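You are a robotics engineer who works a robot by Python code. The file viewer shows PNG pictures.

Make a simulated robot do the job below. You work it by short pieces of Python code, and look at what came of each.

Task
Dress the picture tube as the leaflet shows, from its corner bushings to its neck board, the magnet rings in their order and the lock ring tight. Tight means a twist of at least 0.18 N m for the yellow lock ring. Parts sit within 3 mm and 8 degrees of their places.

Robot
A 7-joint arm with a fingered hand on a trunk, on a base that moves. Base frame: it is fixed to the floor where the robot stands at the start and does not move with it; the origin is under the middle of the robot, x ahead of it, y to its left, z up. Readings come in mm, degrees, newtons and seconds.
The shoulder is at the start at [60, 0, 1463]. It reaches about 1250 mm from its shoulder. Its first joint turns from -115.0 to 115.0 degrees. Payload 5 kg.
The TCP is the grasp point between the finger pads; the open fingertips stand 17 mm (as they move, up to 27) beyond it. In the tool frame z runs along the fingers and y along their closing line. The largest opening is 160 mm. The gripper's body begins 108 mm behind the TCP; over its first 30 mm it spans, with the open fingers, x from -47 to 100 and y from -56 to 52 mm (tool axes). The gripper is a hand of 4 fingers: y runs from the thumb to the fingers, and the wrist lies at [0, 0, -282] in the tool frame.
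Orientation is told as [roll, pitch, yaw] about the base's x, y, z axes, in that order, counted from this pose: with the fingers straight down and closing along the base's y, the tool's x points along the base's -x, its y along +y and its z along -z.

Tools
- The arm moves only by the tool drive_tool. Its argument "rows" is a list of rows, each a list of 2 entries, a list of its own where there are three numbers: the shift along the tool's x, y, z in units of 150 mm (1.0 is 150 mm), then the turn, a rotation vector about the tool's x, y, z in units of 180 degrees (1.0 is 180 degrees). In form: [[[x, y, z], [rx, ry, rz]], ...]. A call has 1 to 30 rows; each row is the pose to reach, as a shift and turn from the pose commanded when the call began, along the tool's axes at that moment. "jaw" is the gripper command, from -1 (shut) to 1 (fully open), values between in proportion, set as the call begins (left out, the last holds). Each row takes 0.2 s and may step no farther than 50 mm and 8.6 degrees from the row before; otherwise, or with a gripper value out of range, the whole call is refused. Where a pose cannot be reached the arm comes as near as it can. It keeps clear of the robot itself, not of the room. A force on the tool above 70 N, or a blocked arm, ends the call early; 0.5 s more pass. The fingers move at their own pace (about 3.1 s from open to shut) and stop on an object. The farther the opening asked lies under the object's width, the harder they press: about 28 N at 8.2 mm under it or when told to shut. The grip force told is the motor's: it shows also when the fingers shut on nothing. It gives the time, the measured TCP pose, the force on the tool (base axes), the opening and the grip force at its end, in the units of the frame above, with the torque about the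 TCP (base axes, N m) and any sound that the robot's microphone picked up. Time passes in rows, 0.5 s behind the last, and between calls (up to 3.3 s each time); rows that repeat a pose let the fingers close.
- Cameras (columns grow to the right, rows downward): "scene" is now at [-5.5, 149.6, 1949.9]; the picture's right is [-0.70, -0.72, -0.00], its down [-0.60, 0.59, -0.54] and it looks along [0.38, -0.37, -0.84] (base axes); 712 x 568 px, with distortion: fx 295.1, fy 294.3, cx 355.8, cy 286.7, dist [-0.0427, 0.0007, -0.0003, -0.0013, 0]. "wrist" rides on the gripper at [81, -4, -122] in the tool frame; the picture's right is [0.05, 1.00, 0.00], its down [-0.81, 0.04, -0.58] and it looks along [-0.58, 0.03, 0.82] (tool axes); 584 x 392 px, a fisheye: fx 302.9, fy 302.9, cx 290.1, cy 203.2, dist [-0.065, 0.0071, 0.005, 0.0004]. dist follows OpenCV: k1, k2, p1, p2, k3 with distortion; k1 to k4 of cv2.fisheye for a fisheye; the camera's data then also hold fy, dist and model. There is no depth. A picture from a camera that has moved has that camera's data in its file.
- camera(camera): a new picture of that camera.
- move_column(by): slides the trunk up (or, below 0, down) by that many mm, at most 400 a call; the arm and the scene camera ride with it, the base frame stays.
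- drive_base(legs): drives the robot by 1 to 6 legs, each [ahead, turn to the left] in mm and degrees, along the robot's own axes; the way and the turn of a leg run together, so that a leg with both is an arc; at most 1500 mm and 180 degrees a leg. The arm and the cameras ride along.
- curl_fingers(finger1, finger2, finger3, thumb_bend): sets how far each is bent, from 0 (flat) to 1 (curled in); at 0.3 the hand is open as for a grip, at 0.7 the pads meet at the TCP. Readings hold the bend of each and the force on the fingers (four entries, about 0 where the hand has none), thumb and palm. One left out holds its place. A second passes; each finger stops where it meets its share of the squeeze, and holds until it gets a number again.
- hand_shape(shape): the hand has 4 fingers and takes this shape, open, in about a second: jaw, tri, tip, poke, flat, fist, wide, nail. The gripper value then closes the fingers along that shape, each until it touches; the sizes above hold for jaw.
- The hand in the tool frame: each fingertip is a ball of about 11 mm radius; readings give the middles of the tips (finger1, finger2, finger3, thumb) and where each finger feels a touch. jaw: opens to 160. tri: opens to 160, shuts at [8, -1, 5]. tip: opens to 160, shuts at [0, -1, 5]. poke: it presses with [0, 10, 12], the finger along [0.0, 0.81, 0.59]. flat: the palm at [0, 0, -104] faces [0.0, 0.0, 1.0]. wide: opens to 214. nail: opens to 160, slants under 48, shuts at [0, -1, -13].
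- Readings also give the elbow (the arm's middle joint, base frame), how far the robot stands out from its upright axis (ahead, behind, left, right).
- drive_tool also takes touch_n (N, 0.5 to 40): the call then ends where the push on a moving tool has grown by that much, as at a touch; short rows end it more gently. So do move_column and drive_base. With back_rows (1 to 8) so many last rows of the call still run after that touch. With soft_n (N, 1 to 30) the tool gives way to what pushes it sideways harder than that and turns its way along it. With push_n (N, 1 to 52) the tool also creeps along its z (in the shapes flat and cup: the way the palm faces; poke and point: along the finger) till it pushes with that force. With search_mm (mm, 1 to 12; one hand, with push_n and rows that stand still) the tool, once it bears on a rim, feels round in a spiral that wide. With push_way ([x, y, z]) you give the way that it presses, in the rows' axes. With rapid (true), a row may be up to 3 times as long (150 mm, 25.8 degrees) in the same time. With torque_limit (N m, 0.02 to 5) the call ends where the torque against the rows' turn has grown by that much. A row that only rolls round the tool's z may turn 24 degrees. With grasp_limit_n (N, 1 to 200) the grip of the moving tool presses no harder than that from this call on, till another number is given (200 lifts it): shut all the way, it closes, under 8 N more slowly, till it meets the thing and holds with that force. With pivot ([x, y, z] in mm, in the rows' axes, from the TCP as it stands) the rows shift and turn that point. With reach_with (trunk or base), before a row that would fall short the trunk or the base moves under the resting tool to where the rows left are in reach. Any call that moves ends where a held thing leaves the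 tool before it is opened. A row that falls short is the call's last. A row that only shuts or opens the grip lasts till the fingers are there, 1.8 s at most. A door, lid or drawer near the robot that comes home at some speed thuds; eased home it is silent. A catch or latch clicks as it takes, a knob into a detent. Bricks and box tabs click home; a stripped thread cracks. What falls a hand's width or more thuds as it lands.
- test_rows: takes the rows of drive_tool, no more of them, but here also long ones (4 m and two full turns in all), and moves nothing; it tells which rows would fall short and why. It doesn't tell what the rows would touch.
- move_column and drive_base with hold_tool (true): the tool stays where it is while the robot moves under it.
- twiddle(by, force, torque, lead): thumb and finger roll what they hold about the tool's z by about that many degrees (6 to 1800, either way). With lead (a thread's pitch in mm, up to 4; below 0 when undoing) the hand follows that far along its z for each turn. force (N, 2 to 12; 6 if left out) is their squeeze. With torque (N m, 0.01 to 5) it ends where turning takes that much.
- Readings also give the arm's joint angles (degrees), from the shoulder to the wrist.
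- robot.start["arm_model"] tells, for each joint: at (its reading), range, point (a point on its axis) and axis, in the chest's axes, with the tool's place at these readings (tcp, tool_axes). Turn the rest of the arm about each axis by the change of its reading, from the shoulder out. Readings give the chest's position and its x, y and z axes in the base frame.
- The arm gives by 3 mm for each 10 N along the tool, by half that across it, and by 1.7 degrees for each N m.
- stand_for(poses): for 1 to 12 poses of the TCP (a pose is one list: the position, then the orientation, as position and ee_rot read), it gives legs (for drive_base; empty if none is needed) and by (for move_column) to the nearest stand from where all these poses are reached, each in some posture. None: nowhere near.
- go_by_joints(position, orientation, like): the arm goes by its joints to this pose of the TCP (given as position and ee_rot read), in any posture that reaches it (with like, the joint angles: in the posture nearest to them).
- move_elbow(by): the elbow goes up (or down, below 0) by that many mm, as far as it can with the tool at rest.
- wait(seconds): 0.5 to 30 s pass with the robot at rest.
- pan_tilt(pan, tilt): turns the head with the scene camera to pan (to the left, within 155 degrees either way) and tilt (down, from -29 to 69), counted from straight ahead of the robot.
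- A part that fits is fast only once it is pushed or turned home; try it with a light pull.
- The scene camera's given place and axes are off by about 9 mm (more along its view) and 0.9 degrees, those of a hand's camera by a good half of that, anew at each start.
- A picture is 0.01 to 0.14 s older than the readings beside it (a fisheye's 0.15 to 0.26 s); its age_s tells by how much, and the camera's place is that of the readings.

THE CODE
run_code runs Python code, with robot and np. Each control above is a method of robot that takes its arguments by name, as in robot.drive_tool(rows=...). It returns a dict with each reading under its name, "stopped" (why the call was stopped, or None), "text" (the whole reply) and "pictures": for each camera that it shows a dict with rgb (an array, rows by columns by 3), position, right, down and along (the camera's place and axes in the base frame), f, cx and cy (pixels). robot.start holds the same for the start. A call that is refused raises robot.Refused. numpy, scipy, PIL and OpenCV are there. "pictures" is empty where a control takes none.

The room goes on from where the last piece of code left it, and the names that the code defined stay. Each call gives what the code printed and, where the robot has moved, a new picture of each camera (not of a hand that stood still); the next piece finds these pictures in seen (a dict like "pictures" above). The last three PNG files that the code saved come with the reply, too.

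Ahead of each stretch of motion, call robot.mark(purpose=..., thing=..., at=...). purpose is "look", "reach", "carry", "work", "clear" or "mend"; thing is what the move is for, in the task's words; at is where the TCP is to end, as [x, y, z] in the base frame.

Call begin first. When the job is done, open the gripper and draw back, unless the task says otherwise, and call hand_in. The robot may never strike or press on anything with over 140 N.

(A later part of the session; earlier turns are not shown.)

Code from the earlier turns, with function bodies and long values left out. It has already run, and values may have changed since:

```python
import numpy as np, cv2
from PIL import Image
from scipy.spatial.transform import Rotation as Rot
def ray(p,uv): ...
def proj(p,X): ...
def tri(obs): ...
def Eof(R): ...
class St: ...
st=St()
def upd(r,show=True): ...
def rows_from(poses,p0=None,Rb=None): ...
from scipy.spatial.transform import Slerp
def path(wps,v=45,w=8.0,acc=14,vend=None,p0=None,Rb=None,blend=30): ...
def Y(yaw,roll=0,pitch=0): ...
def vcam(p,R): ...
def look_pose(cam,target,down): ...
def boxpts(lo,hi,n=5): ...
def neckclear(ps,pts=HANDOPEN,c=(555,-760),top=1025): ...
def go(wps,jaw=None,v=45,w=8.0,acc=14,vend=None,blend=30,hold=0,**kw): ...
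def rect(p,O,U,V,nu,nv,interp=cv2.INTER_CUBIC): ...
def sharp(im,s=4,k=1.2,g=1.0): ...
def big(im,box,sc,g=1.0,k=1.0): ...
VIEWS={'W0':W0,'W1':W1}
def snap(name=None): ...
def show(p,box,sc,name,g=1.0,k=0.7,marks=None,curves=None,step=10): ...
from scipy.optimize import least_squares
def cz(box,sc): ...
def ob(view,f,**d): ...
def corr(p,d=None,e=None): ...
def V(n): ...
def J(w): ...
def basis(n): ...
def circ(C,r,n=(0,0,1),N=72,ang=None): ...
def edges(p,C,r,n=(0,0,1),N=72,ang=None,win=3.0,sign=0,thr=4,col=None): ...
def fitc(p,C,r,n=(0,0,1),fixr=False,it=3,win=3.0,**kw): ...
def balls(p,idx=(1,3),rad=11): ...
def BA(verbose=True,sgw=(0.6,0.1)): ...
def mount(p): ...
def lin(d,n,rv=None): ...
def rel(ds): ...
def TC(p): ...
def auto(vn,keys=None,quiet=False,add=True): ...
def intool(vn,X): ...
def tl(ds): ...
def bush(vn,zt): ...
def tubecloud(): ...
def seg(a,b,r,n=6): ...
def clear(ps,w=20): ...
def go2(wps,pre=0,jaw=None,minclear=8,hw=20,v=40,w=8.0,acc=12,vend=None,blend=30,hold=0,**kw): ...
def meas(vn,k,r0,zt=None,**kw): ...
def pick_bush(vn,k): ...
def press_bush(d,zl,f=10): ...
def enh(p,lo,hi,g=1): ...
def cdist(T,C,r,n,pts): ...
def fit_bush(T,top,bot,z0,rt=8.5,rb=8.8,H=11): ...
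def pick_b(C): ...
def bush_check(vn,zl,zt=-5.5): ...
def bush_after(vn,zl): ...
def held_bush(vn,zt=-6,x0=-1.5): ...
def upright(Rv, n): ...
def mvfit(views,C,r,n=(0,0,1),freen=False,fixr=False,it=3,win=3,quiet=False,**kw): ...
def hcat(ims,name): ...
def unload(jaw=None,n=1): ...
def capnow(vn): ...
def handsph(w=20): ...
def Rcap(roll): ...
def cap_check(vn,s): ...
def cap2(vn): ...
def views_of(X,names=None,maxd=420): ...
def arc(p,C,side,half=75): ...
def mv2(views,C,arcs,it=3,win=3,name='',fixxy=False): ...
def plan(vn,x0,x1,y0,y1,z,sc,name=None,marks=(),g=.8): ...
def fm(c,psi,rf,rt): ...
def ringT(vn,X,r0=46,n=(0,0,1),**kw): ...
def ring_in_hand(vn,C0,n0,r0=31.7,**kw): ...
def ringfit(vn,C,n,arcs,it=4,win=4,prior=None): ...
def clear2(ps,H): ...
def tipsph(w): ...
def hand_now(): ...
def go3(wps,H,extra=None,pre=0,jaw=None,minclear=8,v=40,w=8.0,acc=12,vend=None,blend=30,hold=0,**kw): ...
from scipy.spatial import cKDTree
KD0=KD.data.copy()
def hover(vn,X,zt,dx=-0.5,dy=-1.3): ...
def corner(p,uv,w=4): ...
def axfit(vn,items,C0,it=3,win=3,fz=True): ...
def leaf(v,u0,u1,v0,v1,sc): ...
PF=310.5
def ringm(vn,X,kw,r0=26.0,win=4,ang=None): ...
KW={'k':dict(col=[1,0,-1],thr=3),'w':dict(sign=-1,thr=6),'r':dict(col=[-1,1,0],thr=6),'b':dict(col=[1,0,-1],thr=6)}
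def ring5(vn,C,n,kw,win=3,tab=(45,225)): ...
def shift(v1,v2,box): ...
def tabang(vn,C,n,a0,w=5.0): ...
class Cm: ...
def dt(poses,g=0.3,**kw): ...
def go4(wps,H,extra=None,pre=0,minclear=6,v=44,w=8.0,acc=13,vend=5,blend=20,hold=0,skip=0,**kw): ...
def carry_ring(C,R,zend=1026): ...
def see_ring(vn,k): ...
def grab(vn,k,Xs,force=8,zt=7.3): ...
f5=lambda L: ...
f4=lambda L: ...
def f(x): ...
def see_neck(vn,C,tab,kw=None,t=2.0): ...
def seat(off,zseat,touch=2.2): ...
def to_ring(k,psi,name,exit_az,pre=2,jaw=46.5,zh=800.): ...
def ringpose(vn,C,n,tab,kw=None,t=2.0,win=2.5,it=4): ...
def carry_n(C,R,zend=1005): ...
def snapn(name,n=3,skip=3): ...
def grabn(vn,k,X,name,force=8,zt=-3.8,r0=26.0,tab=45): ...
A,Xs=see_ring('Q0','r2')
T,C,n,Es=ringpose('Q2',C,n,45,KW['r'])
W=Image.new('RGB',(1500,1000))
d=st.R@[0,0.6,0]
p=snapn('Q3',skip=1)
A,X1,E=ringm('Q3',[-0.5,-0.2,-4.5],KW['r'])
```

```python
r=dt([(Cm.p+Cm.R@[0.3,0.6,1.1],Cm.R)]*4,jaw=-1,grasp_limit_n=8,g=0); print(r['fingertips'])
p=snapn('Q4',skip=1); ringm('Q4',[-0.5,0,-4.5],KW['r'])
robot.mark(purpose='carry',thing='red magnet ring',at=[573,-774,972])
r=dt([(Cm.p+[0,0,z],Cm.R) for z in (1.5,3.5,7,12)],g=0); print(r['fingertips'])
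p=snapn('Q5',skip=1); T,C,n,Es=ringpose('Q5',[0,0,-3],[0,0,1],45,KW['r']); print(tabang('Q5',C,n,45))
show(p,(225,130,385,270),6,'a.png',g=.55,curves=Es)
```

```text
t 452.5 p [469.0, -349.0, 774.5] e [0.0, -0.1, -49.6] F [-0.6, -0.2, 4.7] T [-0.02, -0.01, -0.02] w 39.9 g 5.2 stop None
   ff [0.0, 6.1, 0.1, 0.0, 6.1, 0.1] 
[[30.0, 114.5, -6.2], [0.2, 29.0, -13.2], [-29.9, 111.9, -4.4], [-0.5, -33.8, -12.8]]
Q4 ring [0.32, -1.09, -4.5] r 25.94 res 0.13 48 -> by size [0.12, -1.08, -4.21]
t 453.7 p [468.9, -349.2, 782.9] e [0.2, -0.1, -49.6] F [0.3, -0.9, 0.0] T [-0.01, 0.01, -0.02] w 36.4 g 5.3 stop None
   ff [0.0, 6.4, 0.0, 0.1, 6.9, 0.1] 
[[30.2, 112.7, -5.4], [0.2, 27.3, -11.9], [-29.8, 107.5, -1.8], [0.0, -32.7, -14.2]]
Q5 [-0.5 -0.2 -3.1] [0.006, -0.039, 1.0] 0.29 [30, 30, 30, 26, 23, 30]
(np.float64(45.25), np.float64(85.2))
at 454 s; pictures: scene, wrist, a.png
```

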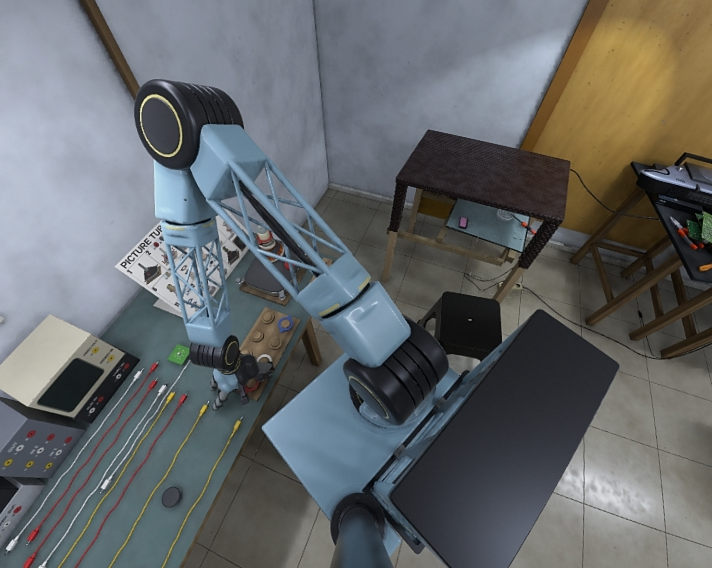

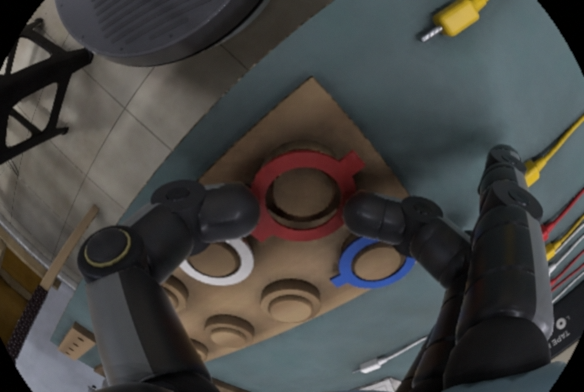

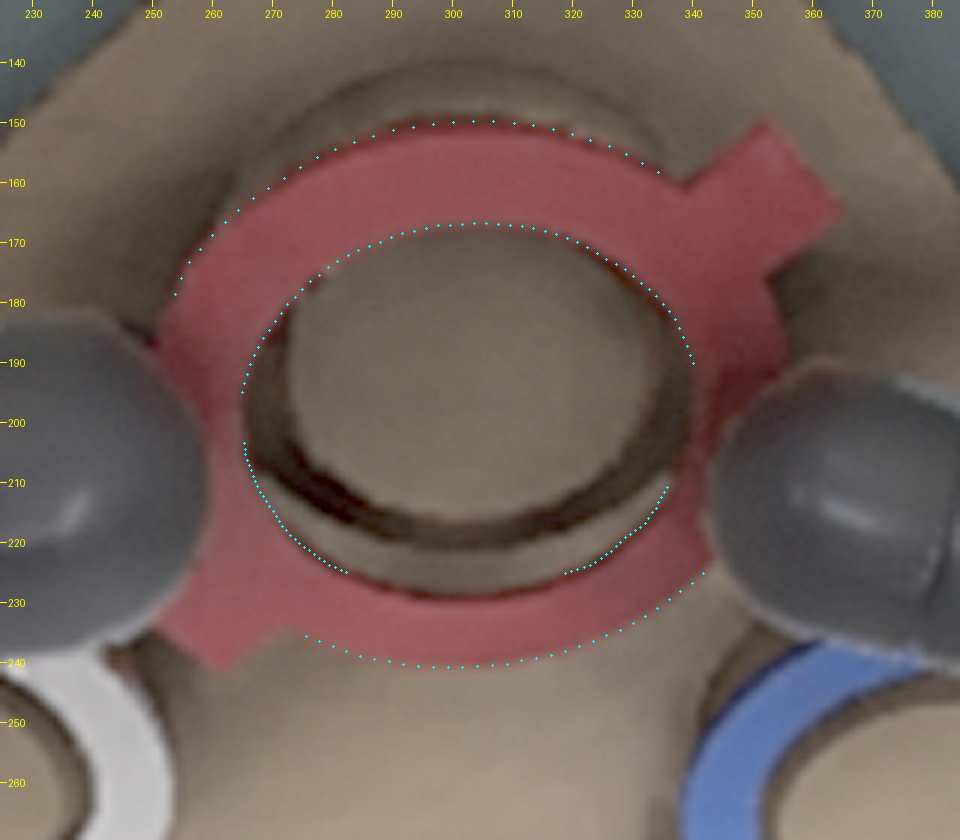

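```python
AX=np.array([573.4,-774.9])
r=carry_n(C+[0.2,0,0],Y(PF,1.0,0))
if not r['stopped']: C2,n2,off=see_neck('Q6',C,45,KW['r'])
```

```text
rows 18 clear (np.float64(25.9), 14, [0.0, -31.0, -14.0, 13.0]) (np.float64(18.2), 28, [-25.0, -18.0, -3.0, 3.0])
t 457.3 p [571.5, -765.8, 1039.6] e [1.3, 0.3, -49.2] F [0.7, 0.6, 0.1] T [-0.02, -0.01, -0.01] w 21.5 g 0.0 stop stopped in row 17: the held thing left the tool; the commanded pose is now the measured one
   ff [0.0, 0.0, 0.0, 0.1, 0.1, 0.0] 
[50.2, 45.0, 58.4, 106.0, -44.9, 55.8, -42.7] [[29.8, 118.5, -8.7], [-0.4, 19.6, -11.3], [-30.7, 124.0, -13.9], [-0.5, -26.0, -13.4]]
at 457 s; pictures: scene, wrist
```

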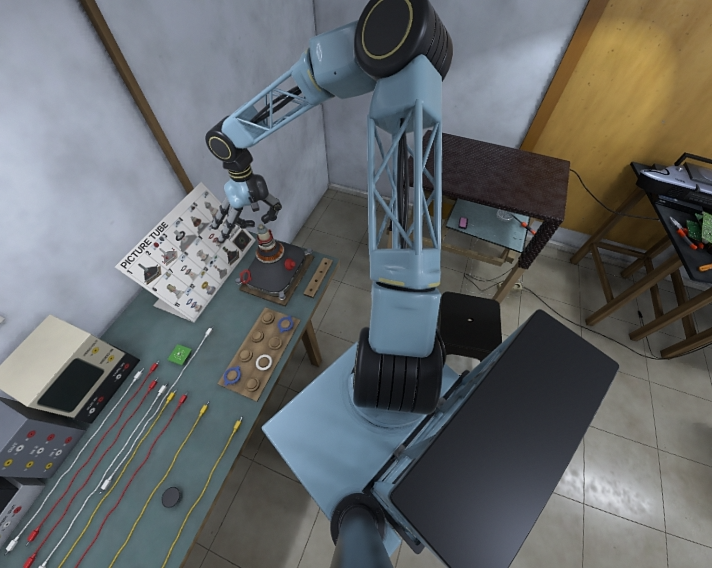

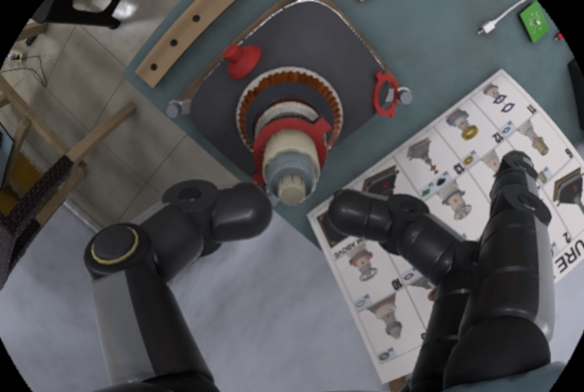

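```python
print([l for l in st.r['text'].split('\n') if 'heard' in l])
r=robot.camera(camera='scene'); s=dict(r['pictures']['scene']); VIEWS['S5']=s
Image.fromarray(s['rgb'][180:420,120:380]).resize((1300,1200),Image.LANCZOS).save('a.png')
p=snapn('R0'); Image.fromarray(p['rgb']).resize((1168,784),Image.LANCZOS).save('b.png')
```

```text
[]
at 458 s; pictures: a.png, b.png
```

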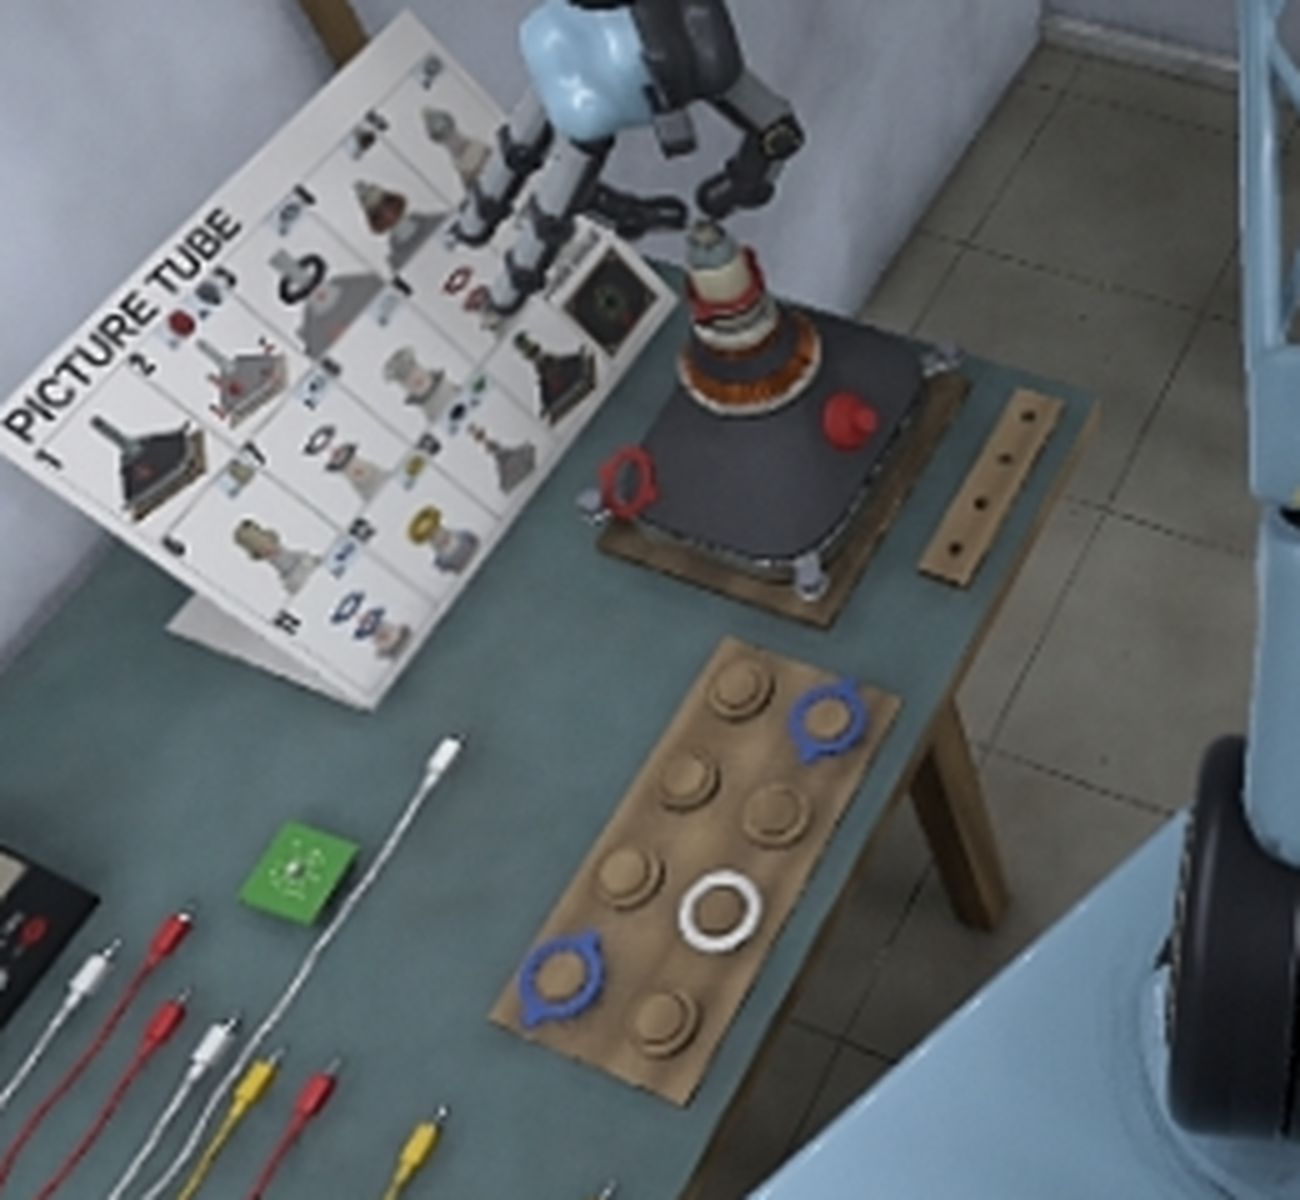

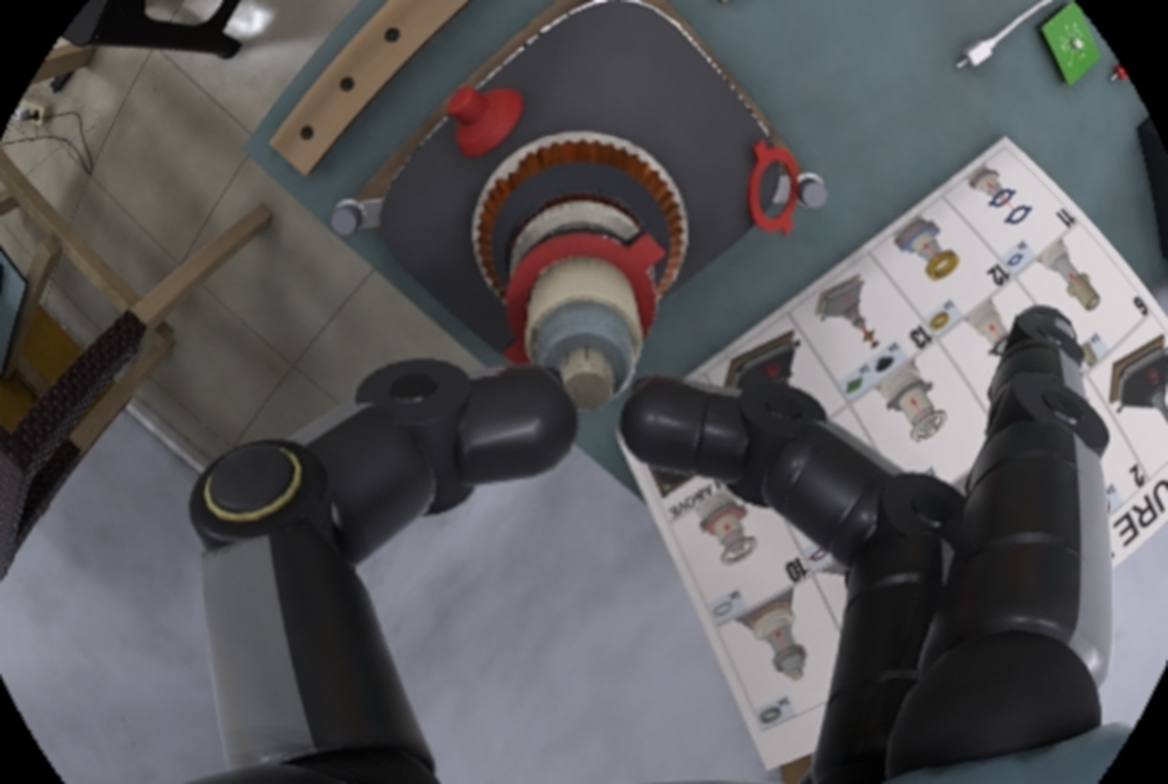

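```python
auto('R0',quiet=True); BA(False)
a=show(VIEWS['R0'],(360,60,420,125),14,None,g=.7); b=show(VIEWS['S5'],(230,262,262,292),28,None,g=.7,step=5)
W=Image.new('RGB',(1750,920)); W.paste(a,(0,0)); W.paste(b,(850,0)); W.save('a.png')
S=corr(VIEWS['S5']); print(proj(S,[671.5,-668.5,822]),proj(V('R0'),[671.5,-668.5,822]),proj(S,[572.3,-774.3,1024]))
print(tri([(V('R0'),(387,94)),(S,(245.3,276))]))
```

```text
[237.2 279.5] [407.3  96.7] [259.9 225.2]
(array([ 647.3, -687.3,  828.4]), [array([-0.8, -0.5]), array([-0.3, -0.1])])
at 458 s; pictures: a.png
```

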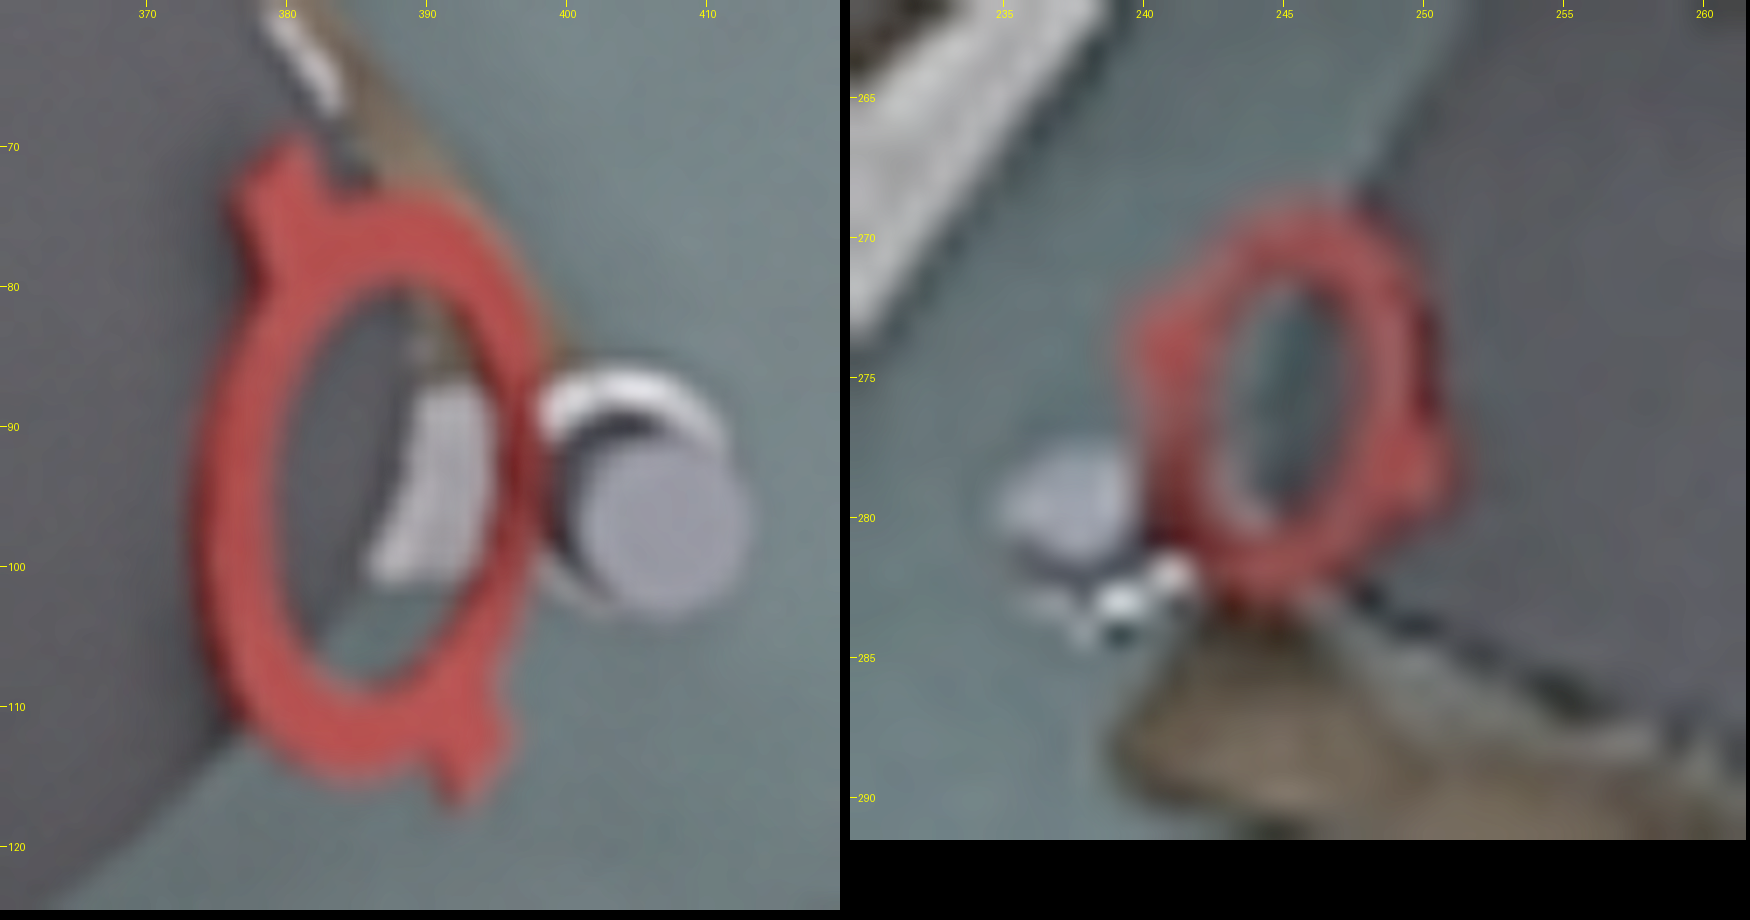

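```python
fa=lambda L:np.array([(360+(x+.5)/14-.5,60+(y+.5)/14-.5) for x,y in L]); fb=lambda L:np.array([(230+(x-850+.5)/28-.5,262+(y+.5)/28-.5) for x,y in L])
oa=fa([(400,190),(460,215),(520,290),(545,370),(530,560),(495,690),(360,785),(290,765),(240,700),(205,600),(200,480),(225,370)])
ia=fa([(400,280),(450,305),(485,380),(497,470),(475,590),(420,670),(360,692),(305,660),(275,570),(272,480),(295,380),(340,310)])
ob=fb([(1310,190),(1390,225),(1430,310),(1340,590),(1250,612),(1175,570),(1140,480),(1235,225)])
def f(x):
    nn=np.array([x[3],x[4],1.]); return np.r_[cdist(V('R0'),x[:3],25.9,nn,oa),cdist(V('R0'),x[:3],18.5,nn,ia),0.5*cdist(S,x[:3],25.9,nn,ob)]
x=least_squares(f,[647.3,-687.3,828.4,0.55,0.55],loss='soft_l1',f_scale=.5).x; Cw=x[:3]; nw=np.array([x[3],x[4],1.]); nw/=np.linalg.norm(nw)
print(Cw,nw.round(3).tolist(),'tilt',np.degrees(np.arccos(nw[2])),'dip az',np.degrees(np.arctan2(nw[1],nw[0])),np.median(abs(f(x))))
def onpl(p,uv,C,n): d=ray(p,uv); o=np.array(p['position']); return o+d*((C-o)@n)/(d@n)
t1=onpl(V('R0'),fa([(262,165)])[0],Cw,nw); t2=onpl(V('R0'),fa([(487,775)])[0],Cw,nw); print(t1,t2,np.linalg.norm(t1-t2))
et=(t1-t2)/np.linalg.norm(t1-t2); sk=np.cross([0,0,1.],nw); sk/=np.linalg.norm(sk); dn=np.cross(sk,nw); dn*=-np.sign(dn[2]); print('strike',sk,'down',dn,'tab angle from strike toward down',np.degrees(np.arctan2(et@dn,et@sk)))
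KT=cKDTree(KD0)
for a in range(0,360,15):
    e=np.cos(np.radians(a))*sk+np.sin(np.radians(a))*dn
    print(a,(Cw+26*e).round(0),[round(float(KT.query(Cw+rr*e-nw)[0]),1) for rr in (26,38,44)])
```

```text
[ 648.7 -687.3  829.1] [0.39, 0.471, 0.791] tilt 37.70012060858269 dip az 50.33691239081116 0.3300472128840103
[ 616.9 -677.4  838.9] [ 679.4 -696.9  819.7] 68.23908816500324
strike [-0.8  0.6  0. ] down [ 0.5  0.6 -0.6] tab angle from strike toward down -27.416239368204018
0 [ 629. -671.  829.] [6.9, 10.1, 12.0]
15 [ 633. -667.  825.] [7.2, 13.2, 15.6]
30 [ 638. -665.  821.] [10.8, 16.7, 21.4]
45 [ 644. -664.  818.] [12.3, 21.7, 25.4]
60 [ 650. -665.  815.] [10.8, 13.5, 17.5]
75 [ 656. -668.  814.] [4.1, 7.1, 11.1]
90 [ 662. -671.  813.] [2.8, 9.3, 11.2]
105 [ 667. -676.  814.] [2.7, 9.9, 10.7]
120 [ 670. -682.  815.] [3.9, 4.0, 8.1]
135 [ 672. -688.  818.] [9.4, 10.7, 14.3]
150 [ 673. -694.  821.] [16.1, 19.6, 22.8]
165 [ 671. -699.  825.] [16.0, 24.1, 29.2]
180 [ 669. -704.  829.] [13.9, 21.6, 24.9]
195 [ 665. -707.  833.] [13.2, 19.2, 22.4]
210 [ 659. -710.  837.] [11.8, 16.5, 19.1]
225 [ 654. -710.  840.] [10.2, 13.4, 14.9]
240 [ 647. -709.  843.] [8.7, 9.0, 10.6]
255 [ 641. -707.  844.] [5.2, 6.1, 6.5]
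270 [ 636. -703.  845.] [4.4, 4.6, 4.9]
285 [ 631. -698.  844.] [4.9, 4.8, 2.7]
300 [ 627. -693.  843.] [3.7, 4.4, 5.4]
315 [ 625. -687.  840.] [6.5, 6.6, 6.9]
330 [ 625. -681.  837.] [6.2, 8.2, 9.5]
345 [ 626. -675.  833.] [7.0, 9.7, 12.2]
at 458 s; pictures: none, as the robot has not moved
```

```python
def Rring(nw,a):
    sk=np.cross([0,0,1.],nw); sk/=np.linalg.norm(sk); dn=np.cross(sk,nw); dn*=-np.sign(dn[2])
    y=np.cos(np.radians(a))*sk+np.sin(np.radians(a))*dn; z=-nw; return np.c_[np.cross(y,z),y,z]
for a in (20,28,35):
    RG=Rring(nw,a); tp=Cw-RG@[0,-1,4]
    print(a,Eof(RG),clear2([(tp+nw*h,RG) for h in (0,10,30)],tipsph(62)),clear2([(tp,RG)],tipsph(48)))
RG=Rring(nw,28); tp=Cw-RG@[0,-1,4]
Cm.p=st.p.copy(); Cm.R=st.R.copy()
sl=Slerp([0,1],Rot.from_matrix([Cm.R,RG]))
wps=[(np.array([610,-725,1045.]),sl(.15).as_matrix()),(tp+nw*110,sl(.85).as_matrix()),(tp+nw*55,RG)]
ps=path(wps,v=40,acc=12,vend=6,blend=25,p0=Cm.p,Rb=Cm.R); print(len(ps),clear2(ps,tipsph(60)),clear2(ps[-1:],tipsph(160)))
print(robot.test_rows(rows=rows_from(ps+[(tp,RG)],Cm.p,Cm.R))['text'][:500])
```

```text
20 [-14.8  35.1  25.6] (np.float64(6.0), 0, [0.0, 42.0, 6.0, 11.0]) (np.float64(1.0), 0, [0.0, 35.0, 6.0, 11.0])
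28 [-19.9  32.7  16.4] (np.float64(6.9), 0, [0.0, -44.0, 4.0, 13.0]) (np.float64(3.2), 0, [0.0, 35.0, 6.0, 11.0])
35 [-23.9  30.1   8.8] (np.float64(5.4), 0, [0.0, -44.0, 4.0, 13.0]) (np.float64(3.0), 0, [0.0, -37.0, 4.0, 13.0])
13 (np.float64(5.2), 1, [0.0, -43.0, 4.0, 13.0]) (np.float64(74.8), 0, [0.0, -93.0, 4.0, 13.0])
every row is in reach
fingertips at the last pose, as now bent (base frame): [[578.0, -585.0, 822.0], [651.0, -669.0, 839.0], [626.0, -563.0, 792.0], [663.0, -693.0, 847.0]]
at 458 s; pictures: scene, wrist
```

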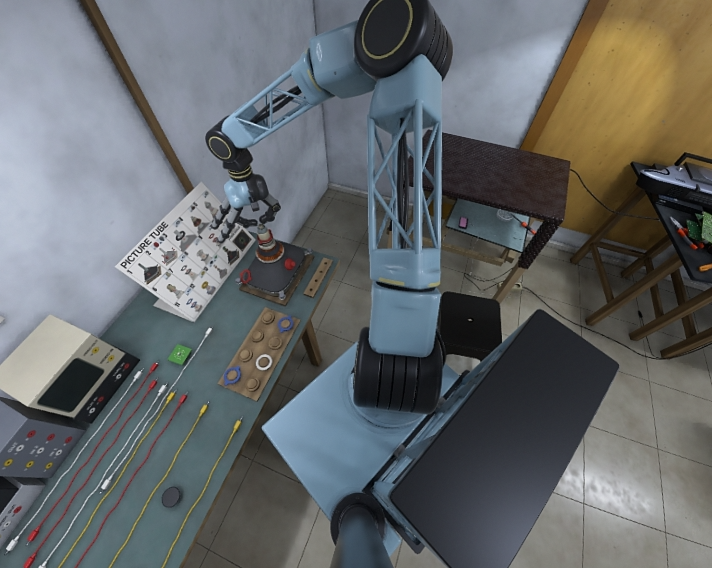

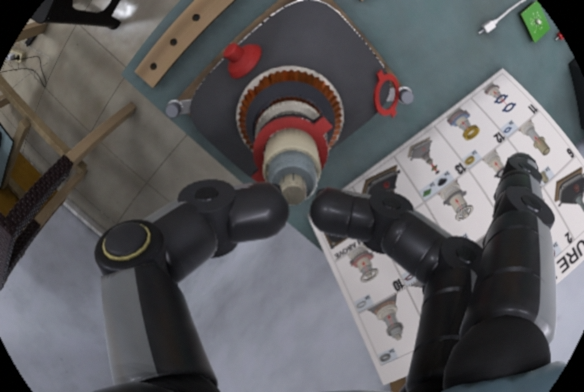

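```python
robot.mark(purpose='mend',thing='red magnet ring',at=tp.round(1).tolist())
wps=[(np.array([615,-720,1050.]),sl(.15).as_matrix()),(tp+nw*110,sl(.85).as_matrix()),(tp+nw*55,RG)]
r=go4(wps,handsph(10),v=40,acc=12,vend=6,blend=25); print(r['joint angles'])
r=upd(robot.hand_shape(shape='tip'))
p=snapn('R1'); T=TC(p)
T,C,n,Es=ringpose('R1',st.R.T@(Cw-st.p),-(st.R.T@nw),145,KW['r'],win=6,it=6); print(st.p+st.R@C,-(st.R@n).round(3),tabang('R1',C,n,145))
show(p,(230,80,380,220),7,'a.png',g=.7,curves=Es)
```

```text
rows 13 clear (np.float64(19.6), 0, [0.0, -18.0, -14.0, 13.0]) None
t 461.1 p [672.8, -657.6, 876.6] e [-20.2, 32.6, 16.3] F [0.1, 0.1, 0.7] T [0.01, 0.01, -0.02] w 0.3 g 7.9 stop None
   ff [0.1, 0.1, 0.1, 0.1, 0.1, 0.1] 
[10.8, 66.2, 44.1, 90.3, -72.1, 84.3, -79.2]
t 462.0 p [672.7, -657.8, 876.7] e [-20.3, 32.6, 16.3] F [0.1, -0.5, 0.7] T [0.01, 0.0, -0.01] w 159.3 g 0.2 stop None
R1 [-1.4 -0.5 60.9] [0.01, 0.009, 1.0] 0.14 [30, 23, 19, 30, 30, 30, 30]
[ 650.5 -686.8  828. ] [0.4 0.5 0.8] (np.float64(133.25), np.float64(73.5))
at 462 s; pictures: scene, wrist, a.png
```

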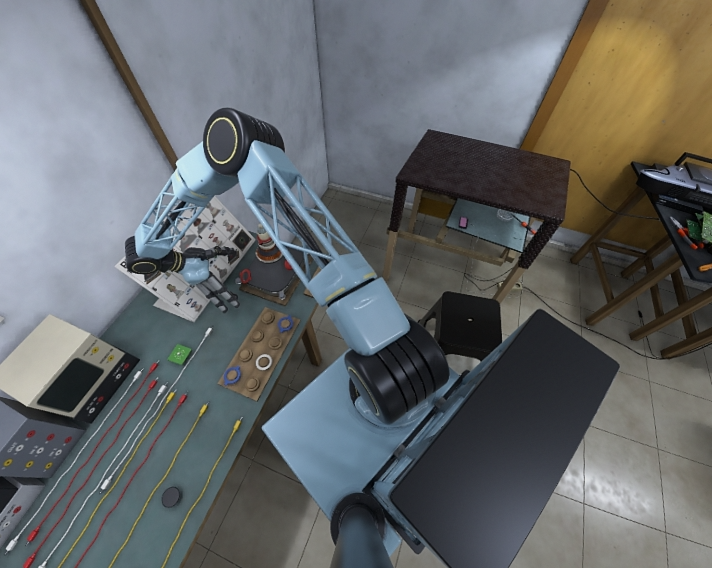

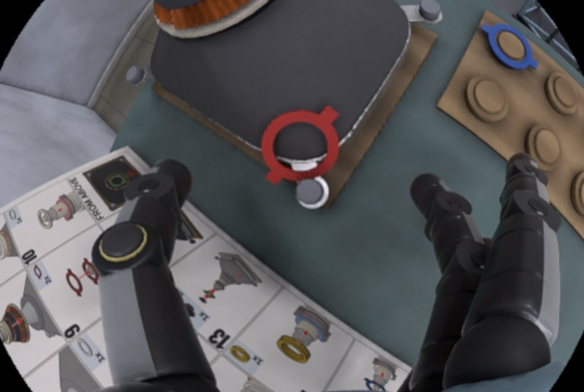

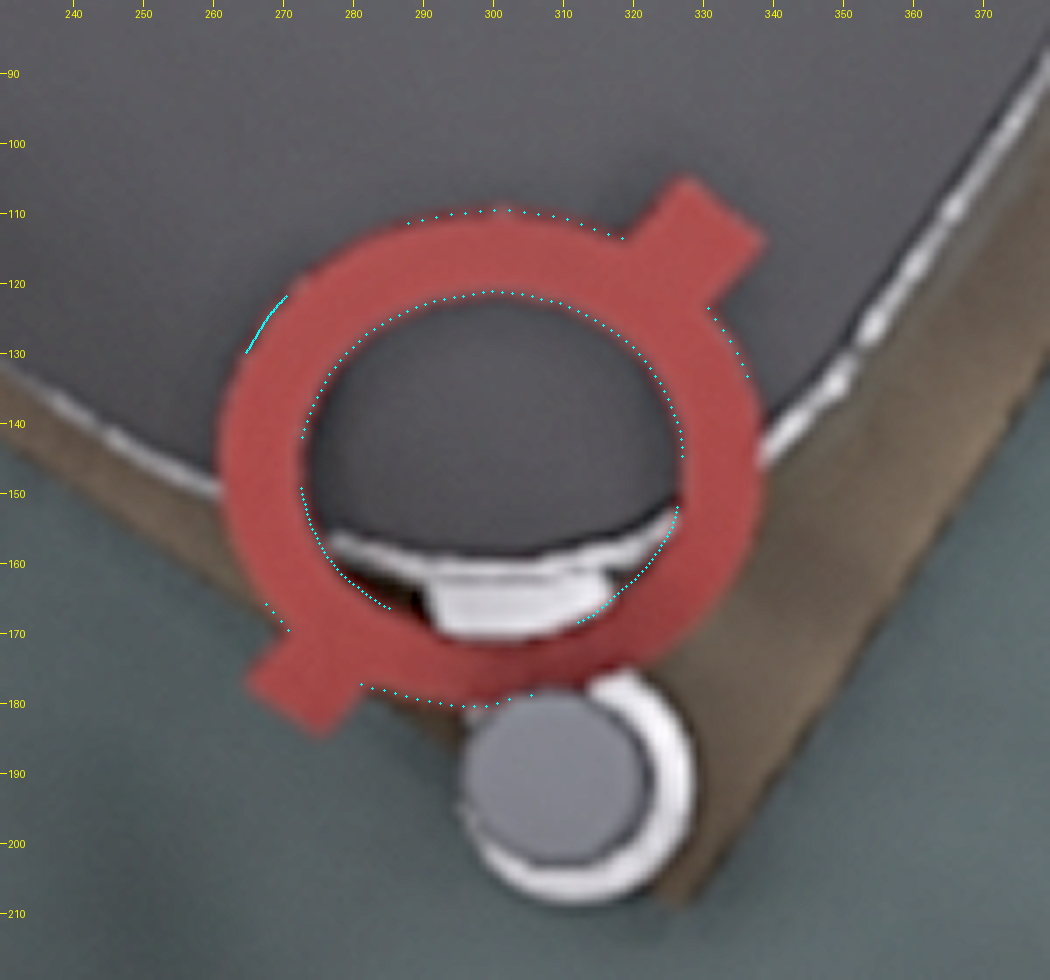

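```python
d=np.array([C[0]+0.2,C[1]+1.0,0])
zs=[2,5,9,14,19,24,29,33,36,38]
r=dt([(Cm.p+Cm.R@(d*min(1,z/20)+[0,0,z]),Cm.R) for z in zs],jaw=J(62),g=0); print(r['fingertips'])
p=snapn('R2'); T,C,n,Es=ringpose('R2',[0,-1,23],[0,0,1],35,KW['r'],win=4,it=5); print(tabang('R2',C,n,35)); A,X1,E=ringm('R2',C,KW['r'])
show(p,(225,100,385,240),6,'a.png',g=.7,curves=Es)
```

```text
t 464.5 p [658.7, -675.2, 843.9] e [-20.3, 32.6, 16.3] F [1.2, 0.2, 0.0] T [0.03, -0.03, -0.03] w 63.4 g 0.1 stop None
   ff [0.0, 0.0, 0.0, 0.0, 0.1, 0.1] 
[[30.3, 122.6, -13.3], [-0.8, 39.9, 5.8], [-30.1, 122.2, -11.8], [-0.1, -45.8, 3.9]]
R2 [ 0.5 -0.8 22.5] [0.012, 0.008, 1.0] 0.17 [30, 30, 30, 30, 30, 30, 30]
(np.float64(35.0), np.float64(161.8))
R2 ring [-0.99, -2.36, 22.09] r 27.38 res 0.31 36 -> by size [3.14, -2.66, 14.83]
at 464 s; pictures: scene, wrist, a.png
```

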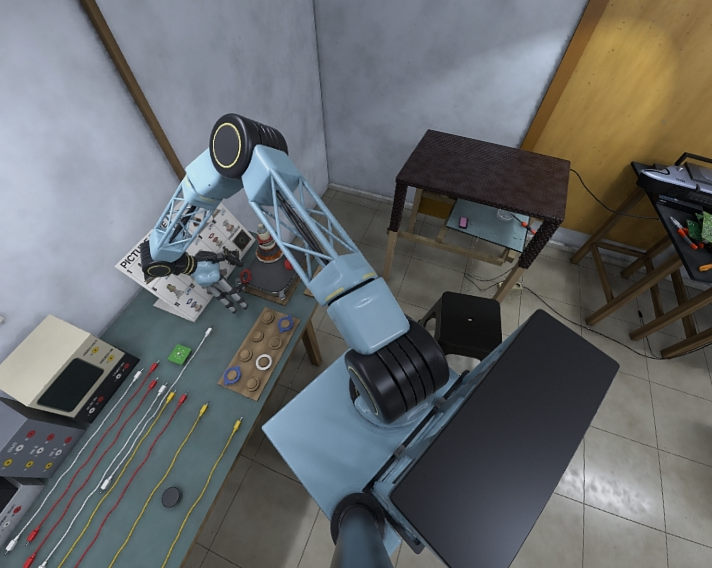

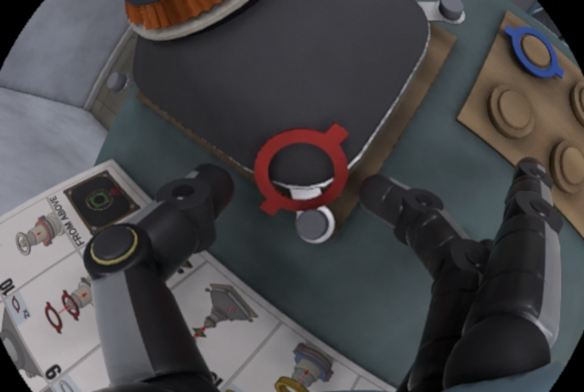

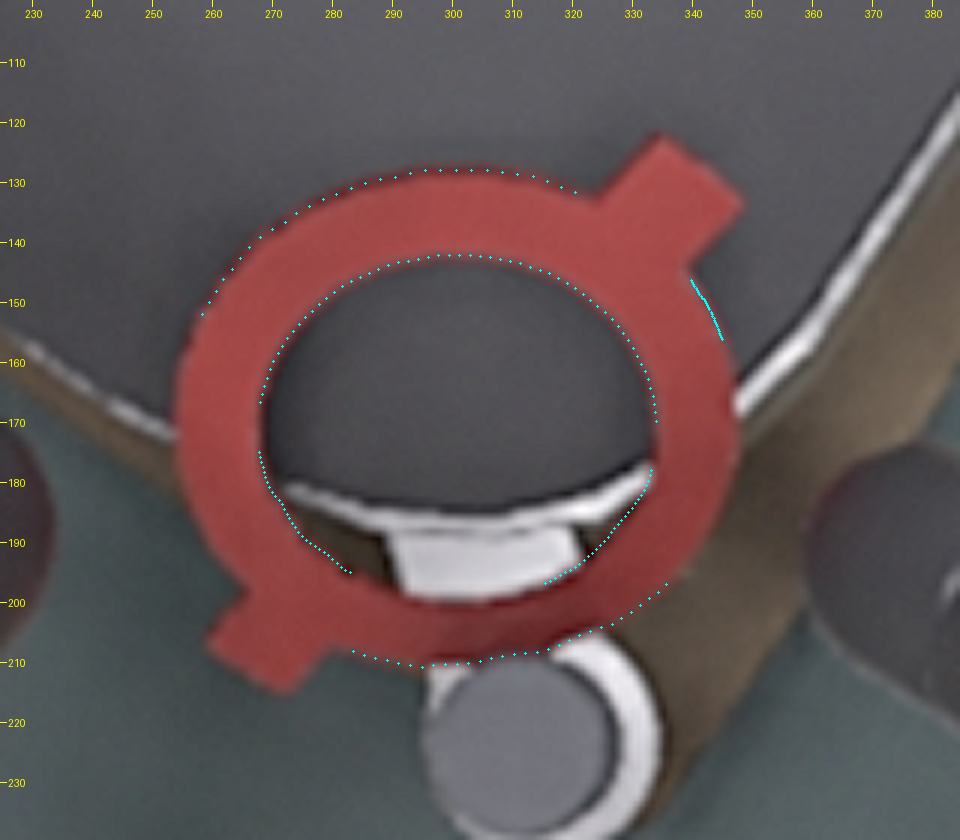

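```python
d=np.array([0.4,0.4,0])
r=dt([(Cm.p+Cm.R@(d+[0,0,z]),Cm.R) for z in (4,9,13,16,18,18.7)],touch_n=2,g=0); print(r['fingertips'])
p=snapn('R3'); T,C,n,Es=ringpose('R3',[0,-1,4],[0,0,1],35,KW['r'],win=4,it=5)
show(p,(225,110,385,250),6,'a.png',g=.7,curves=Es)
```

```text
t 466.1 p [650.5, -682.9, 829.6] e [-20.3, 32.6, 16.3] F [0.0, 0.6, -0.3] T [0.04, -0.01, -0.01] w 63.0 g 0.0 stop None
   ff [0.0, 0.0, 0.0, 0.0, 0.0, 0.0] 
[[30.3, 122.6, -13.3], [0.3, 41.0, 6.7], [-29.6, 117.7, -8.8], [-0.2, -44.9, 4.1]]
R3 [ 0.3 -2.3  4.2] [0.011, 0.006, 1.0] 0.17 [30, 30, 30, 30, 30, 30, 30]
at 466 s; pictures: scene, wrist, a.png
```

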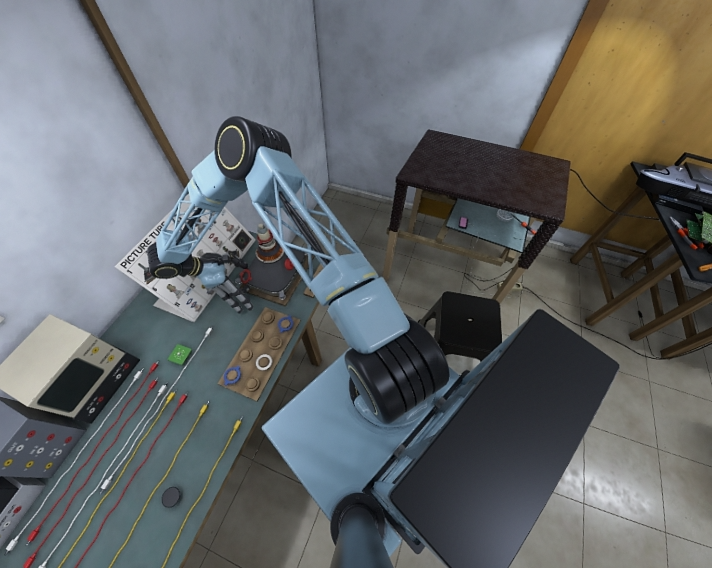

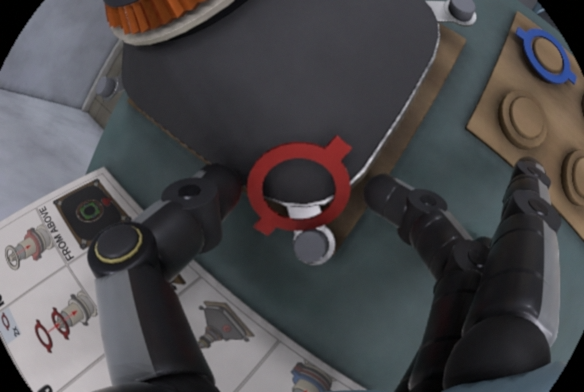

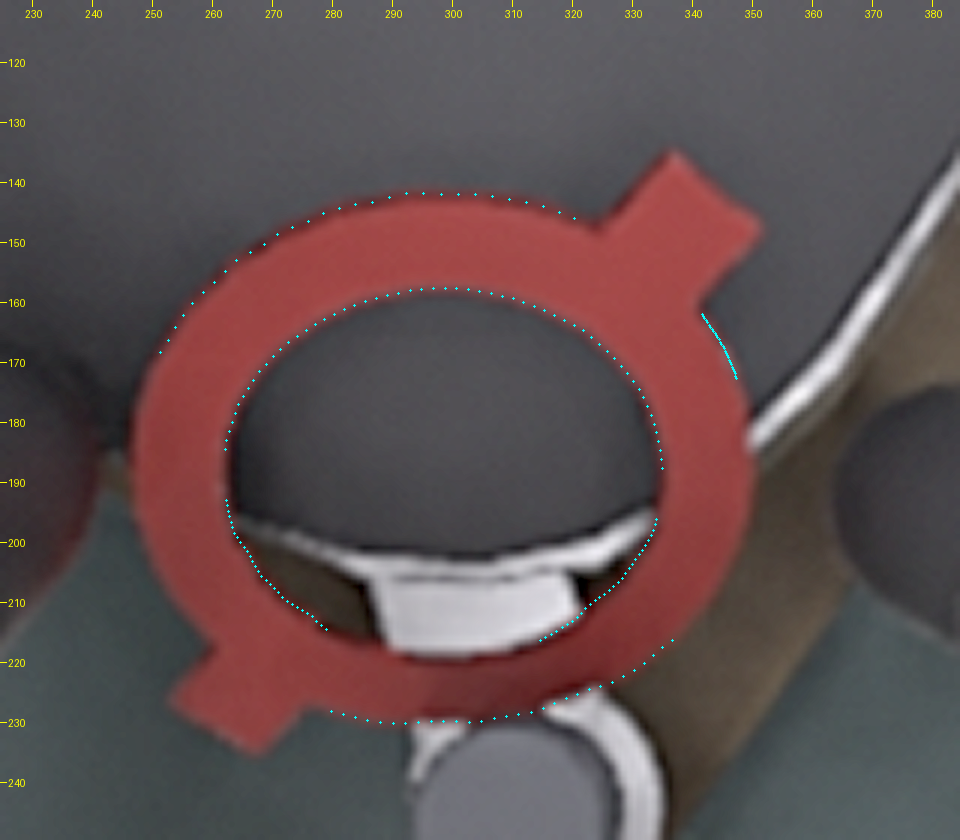

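```python
r=dt([(Cm.p+Cm.R@[0.2,-1.3,0],Cm.R)]*7,jaw=-1,grasp_limit_n=6,g=0); print(r['fingertips'])
p=snapn('R4',skip=1); T,C,n,Es=ringpose('R4',[0,-1,4],[0,0,1],35,KW['r'],win=3,it=5)
a=show(p,(225,110,385,250),4.5,None,g=.7,curves=Es)
if r['finger forces'][1]>2:
    robot.mark(purpose='carry',thing='red magnet ring',at=[573,-774,980])
    r=dt([(Cm.p+[0,0,z]+nw*[1,1,0]*max(0,z-8)*0.5,Cm.R) for z in (2,5,9,14)],g=0); print(r['fingertips'])
p=snapn('R5',skip=1); T,C,n,Es=ringpose('R5',C,n,35,KW['r'],win=3,it=5); print(tabang('R5',C,n,35))
b=show(p,(225,110,385,250),4.5,None,g=.7,curves=Es)
W=Image.new('RGB',(1450,630)); W.paste(a,(0,0)); W.paste(b,(730,0)); W.save('a.png')
```

```text
t 468.0 p [650.6, -683.9, 829.6] e [-20.1, 32.6, 16.2] F [-1.1, 1.8, 0.1] T [0.02, -0.06, -0.08] w 47.0 g 5.8 stop None
   ff [0.0, 6.0, 0.1, 0.1, 3.7, 0.1] 
[[29.9, 106.5, 0.7], [-1.0, 35.1, 6.2], [-29.8, 107.9, -2.1], [0.2, -35.2, 4.2]]
R4 [0.3 1.7 4. ] [0.028, 0.003, 1.0] 0.18 [30, 30, 30, 30, 30, 30, 30]
t 469.3 p [653.7, -683.2, 845.2] e [-20.2, 32.6, 16.2] F [-0.5, -0.5, -0.6] T [0.03, 0.02, 0.01] w 46.1 g 5.8 stop None
   ff [0.0, 4.9, 0.0, 0.1, 4.9, 0.1] 
[[30.0, 95.7, 3.9], [-1.0, 35.1, 6.2], [-29.9, 94.9, 4.4], [0.2, -35.2, 4.2]]
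R5 [0.1 1.5 3.9] [0.02, 0.0, 1.0] 0.18 [30, 30, 30, 30, 30, 30, 30]
(np.float64(38.25), np.float64(158.8))
at 469 s; pictures: scene, wrist, a.png
```

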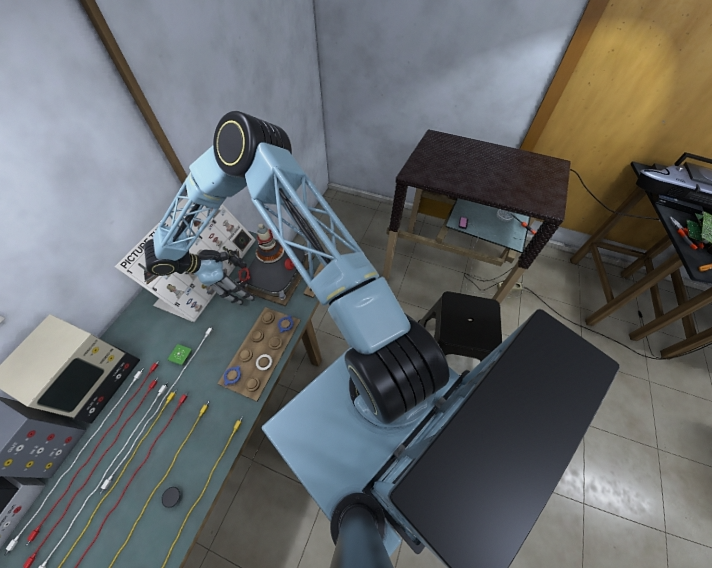

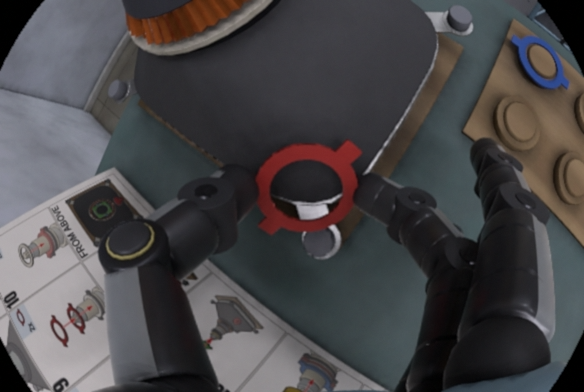

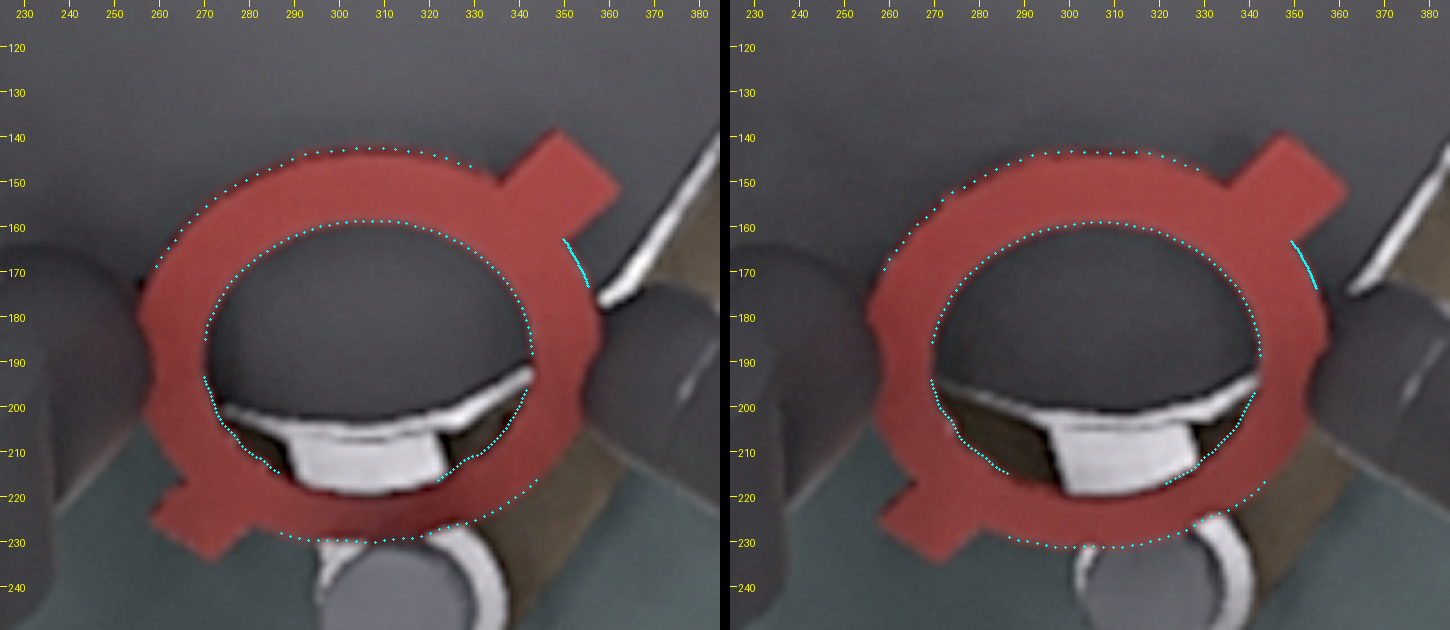

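```python
RK=Y(303.5,0,-0.7); xy=AX-(RK@C)[:2]
sl=Slerp([0,1],Rot.from_matrix([Cm.R,RK]))
MRb=np.c_[circ([0,1.5,5],31,N=20),np.full(20,3.)]
wps=[(Cm.p+[3,5,45],sl(.12).as_matrix()),(np.array([632,-712,1030.]),sl(.9).as_matrix()),(np.r_[xy+[16,16],1058],RK),(np.r_[xy,1050],RK),(np.r_[xy,1012],RK)]
r=go4(wps,tipsph(48),MRb,v=30,w=7,acc=8,vend=5,blend=13,skip=3,minclear=4); print(r['joint angles'],r['fingertips'])
if not r['stopped']: C2,n2,off=see_neck('R6',C,38,KW['r'])
```

```text
rows 19 clear (np.float64(7.9), 29, [0.0, -37.0, 4.0, 13.0]) (np.float64(0.5), 0, [-25.0, 20.0, 5.0, 3.0])
Traceback (most recent call last):
  File "code221", line 5, in <module>
    r=go4(wps,tipsph(48),MRb,v=30,w=7,acc=8,vend=5,blend=13,skip=3,minclear=4); print(r['joint angles'],r['fingertips'])
  File "code178", line 15, in go4
    assert c[0]>=minclear and (c2 is None or c2[0]>=minclear)
           ^^^^^^^^^^^^^^^^^^^^^^^^^^^^^^^^^^^^^^^^^^^^^^^^^^
AssertionError
at 469 s; pictures: none, as the robot has not moved
```

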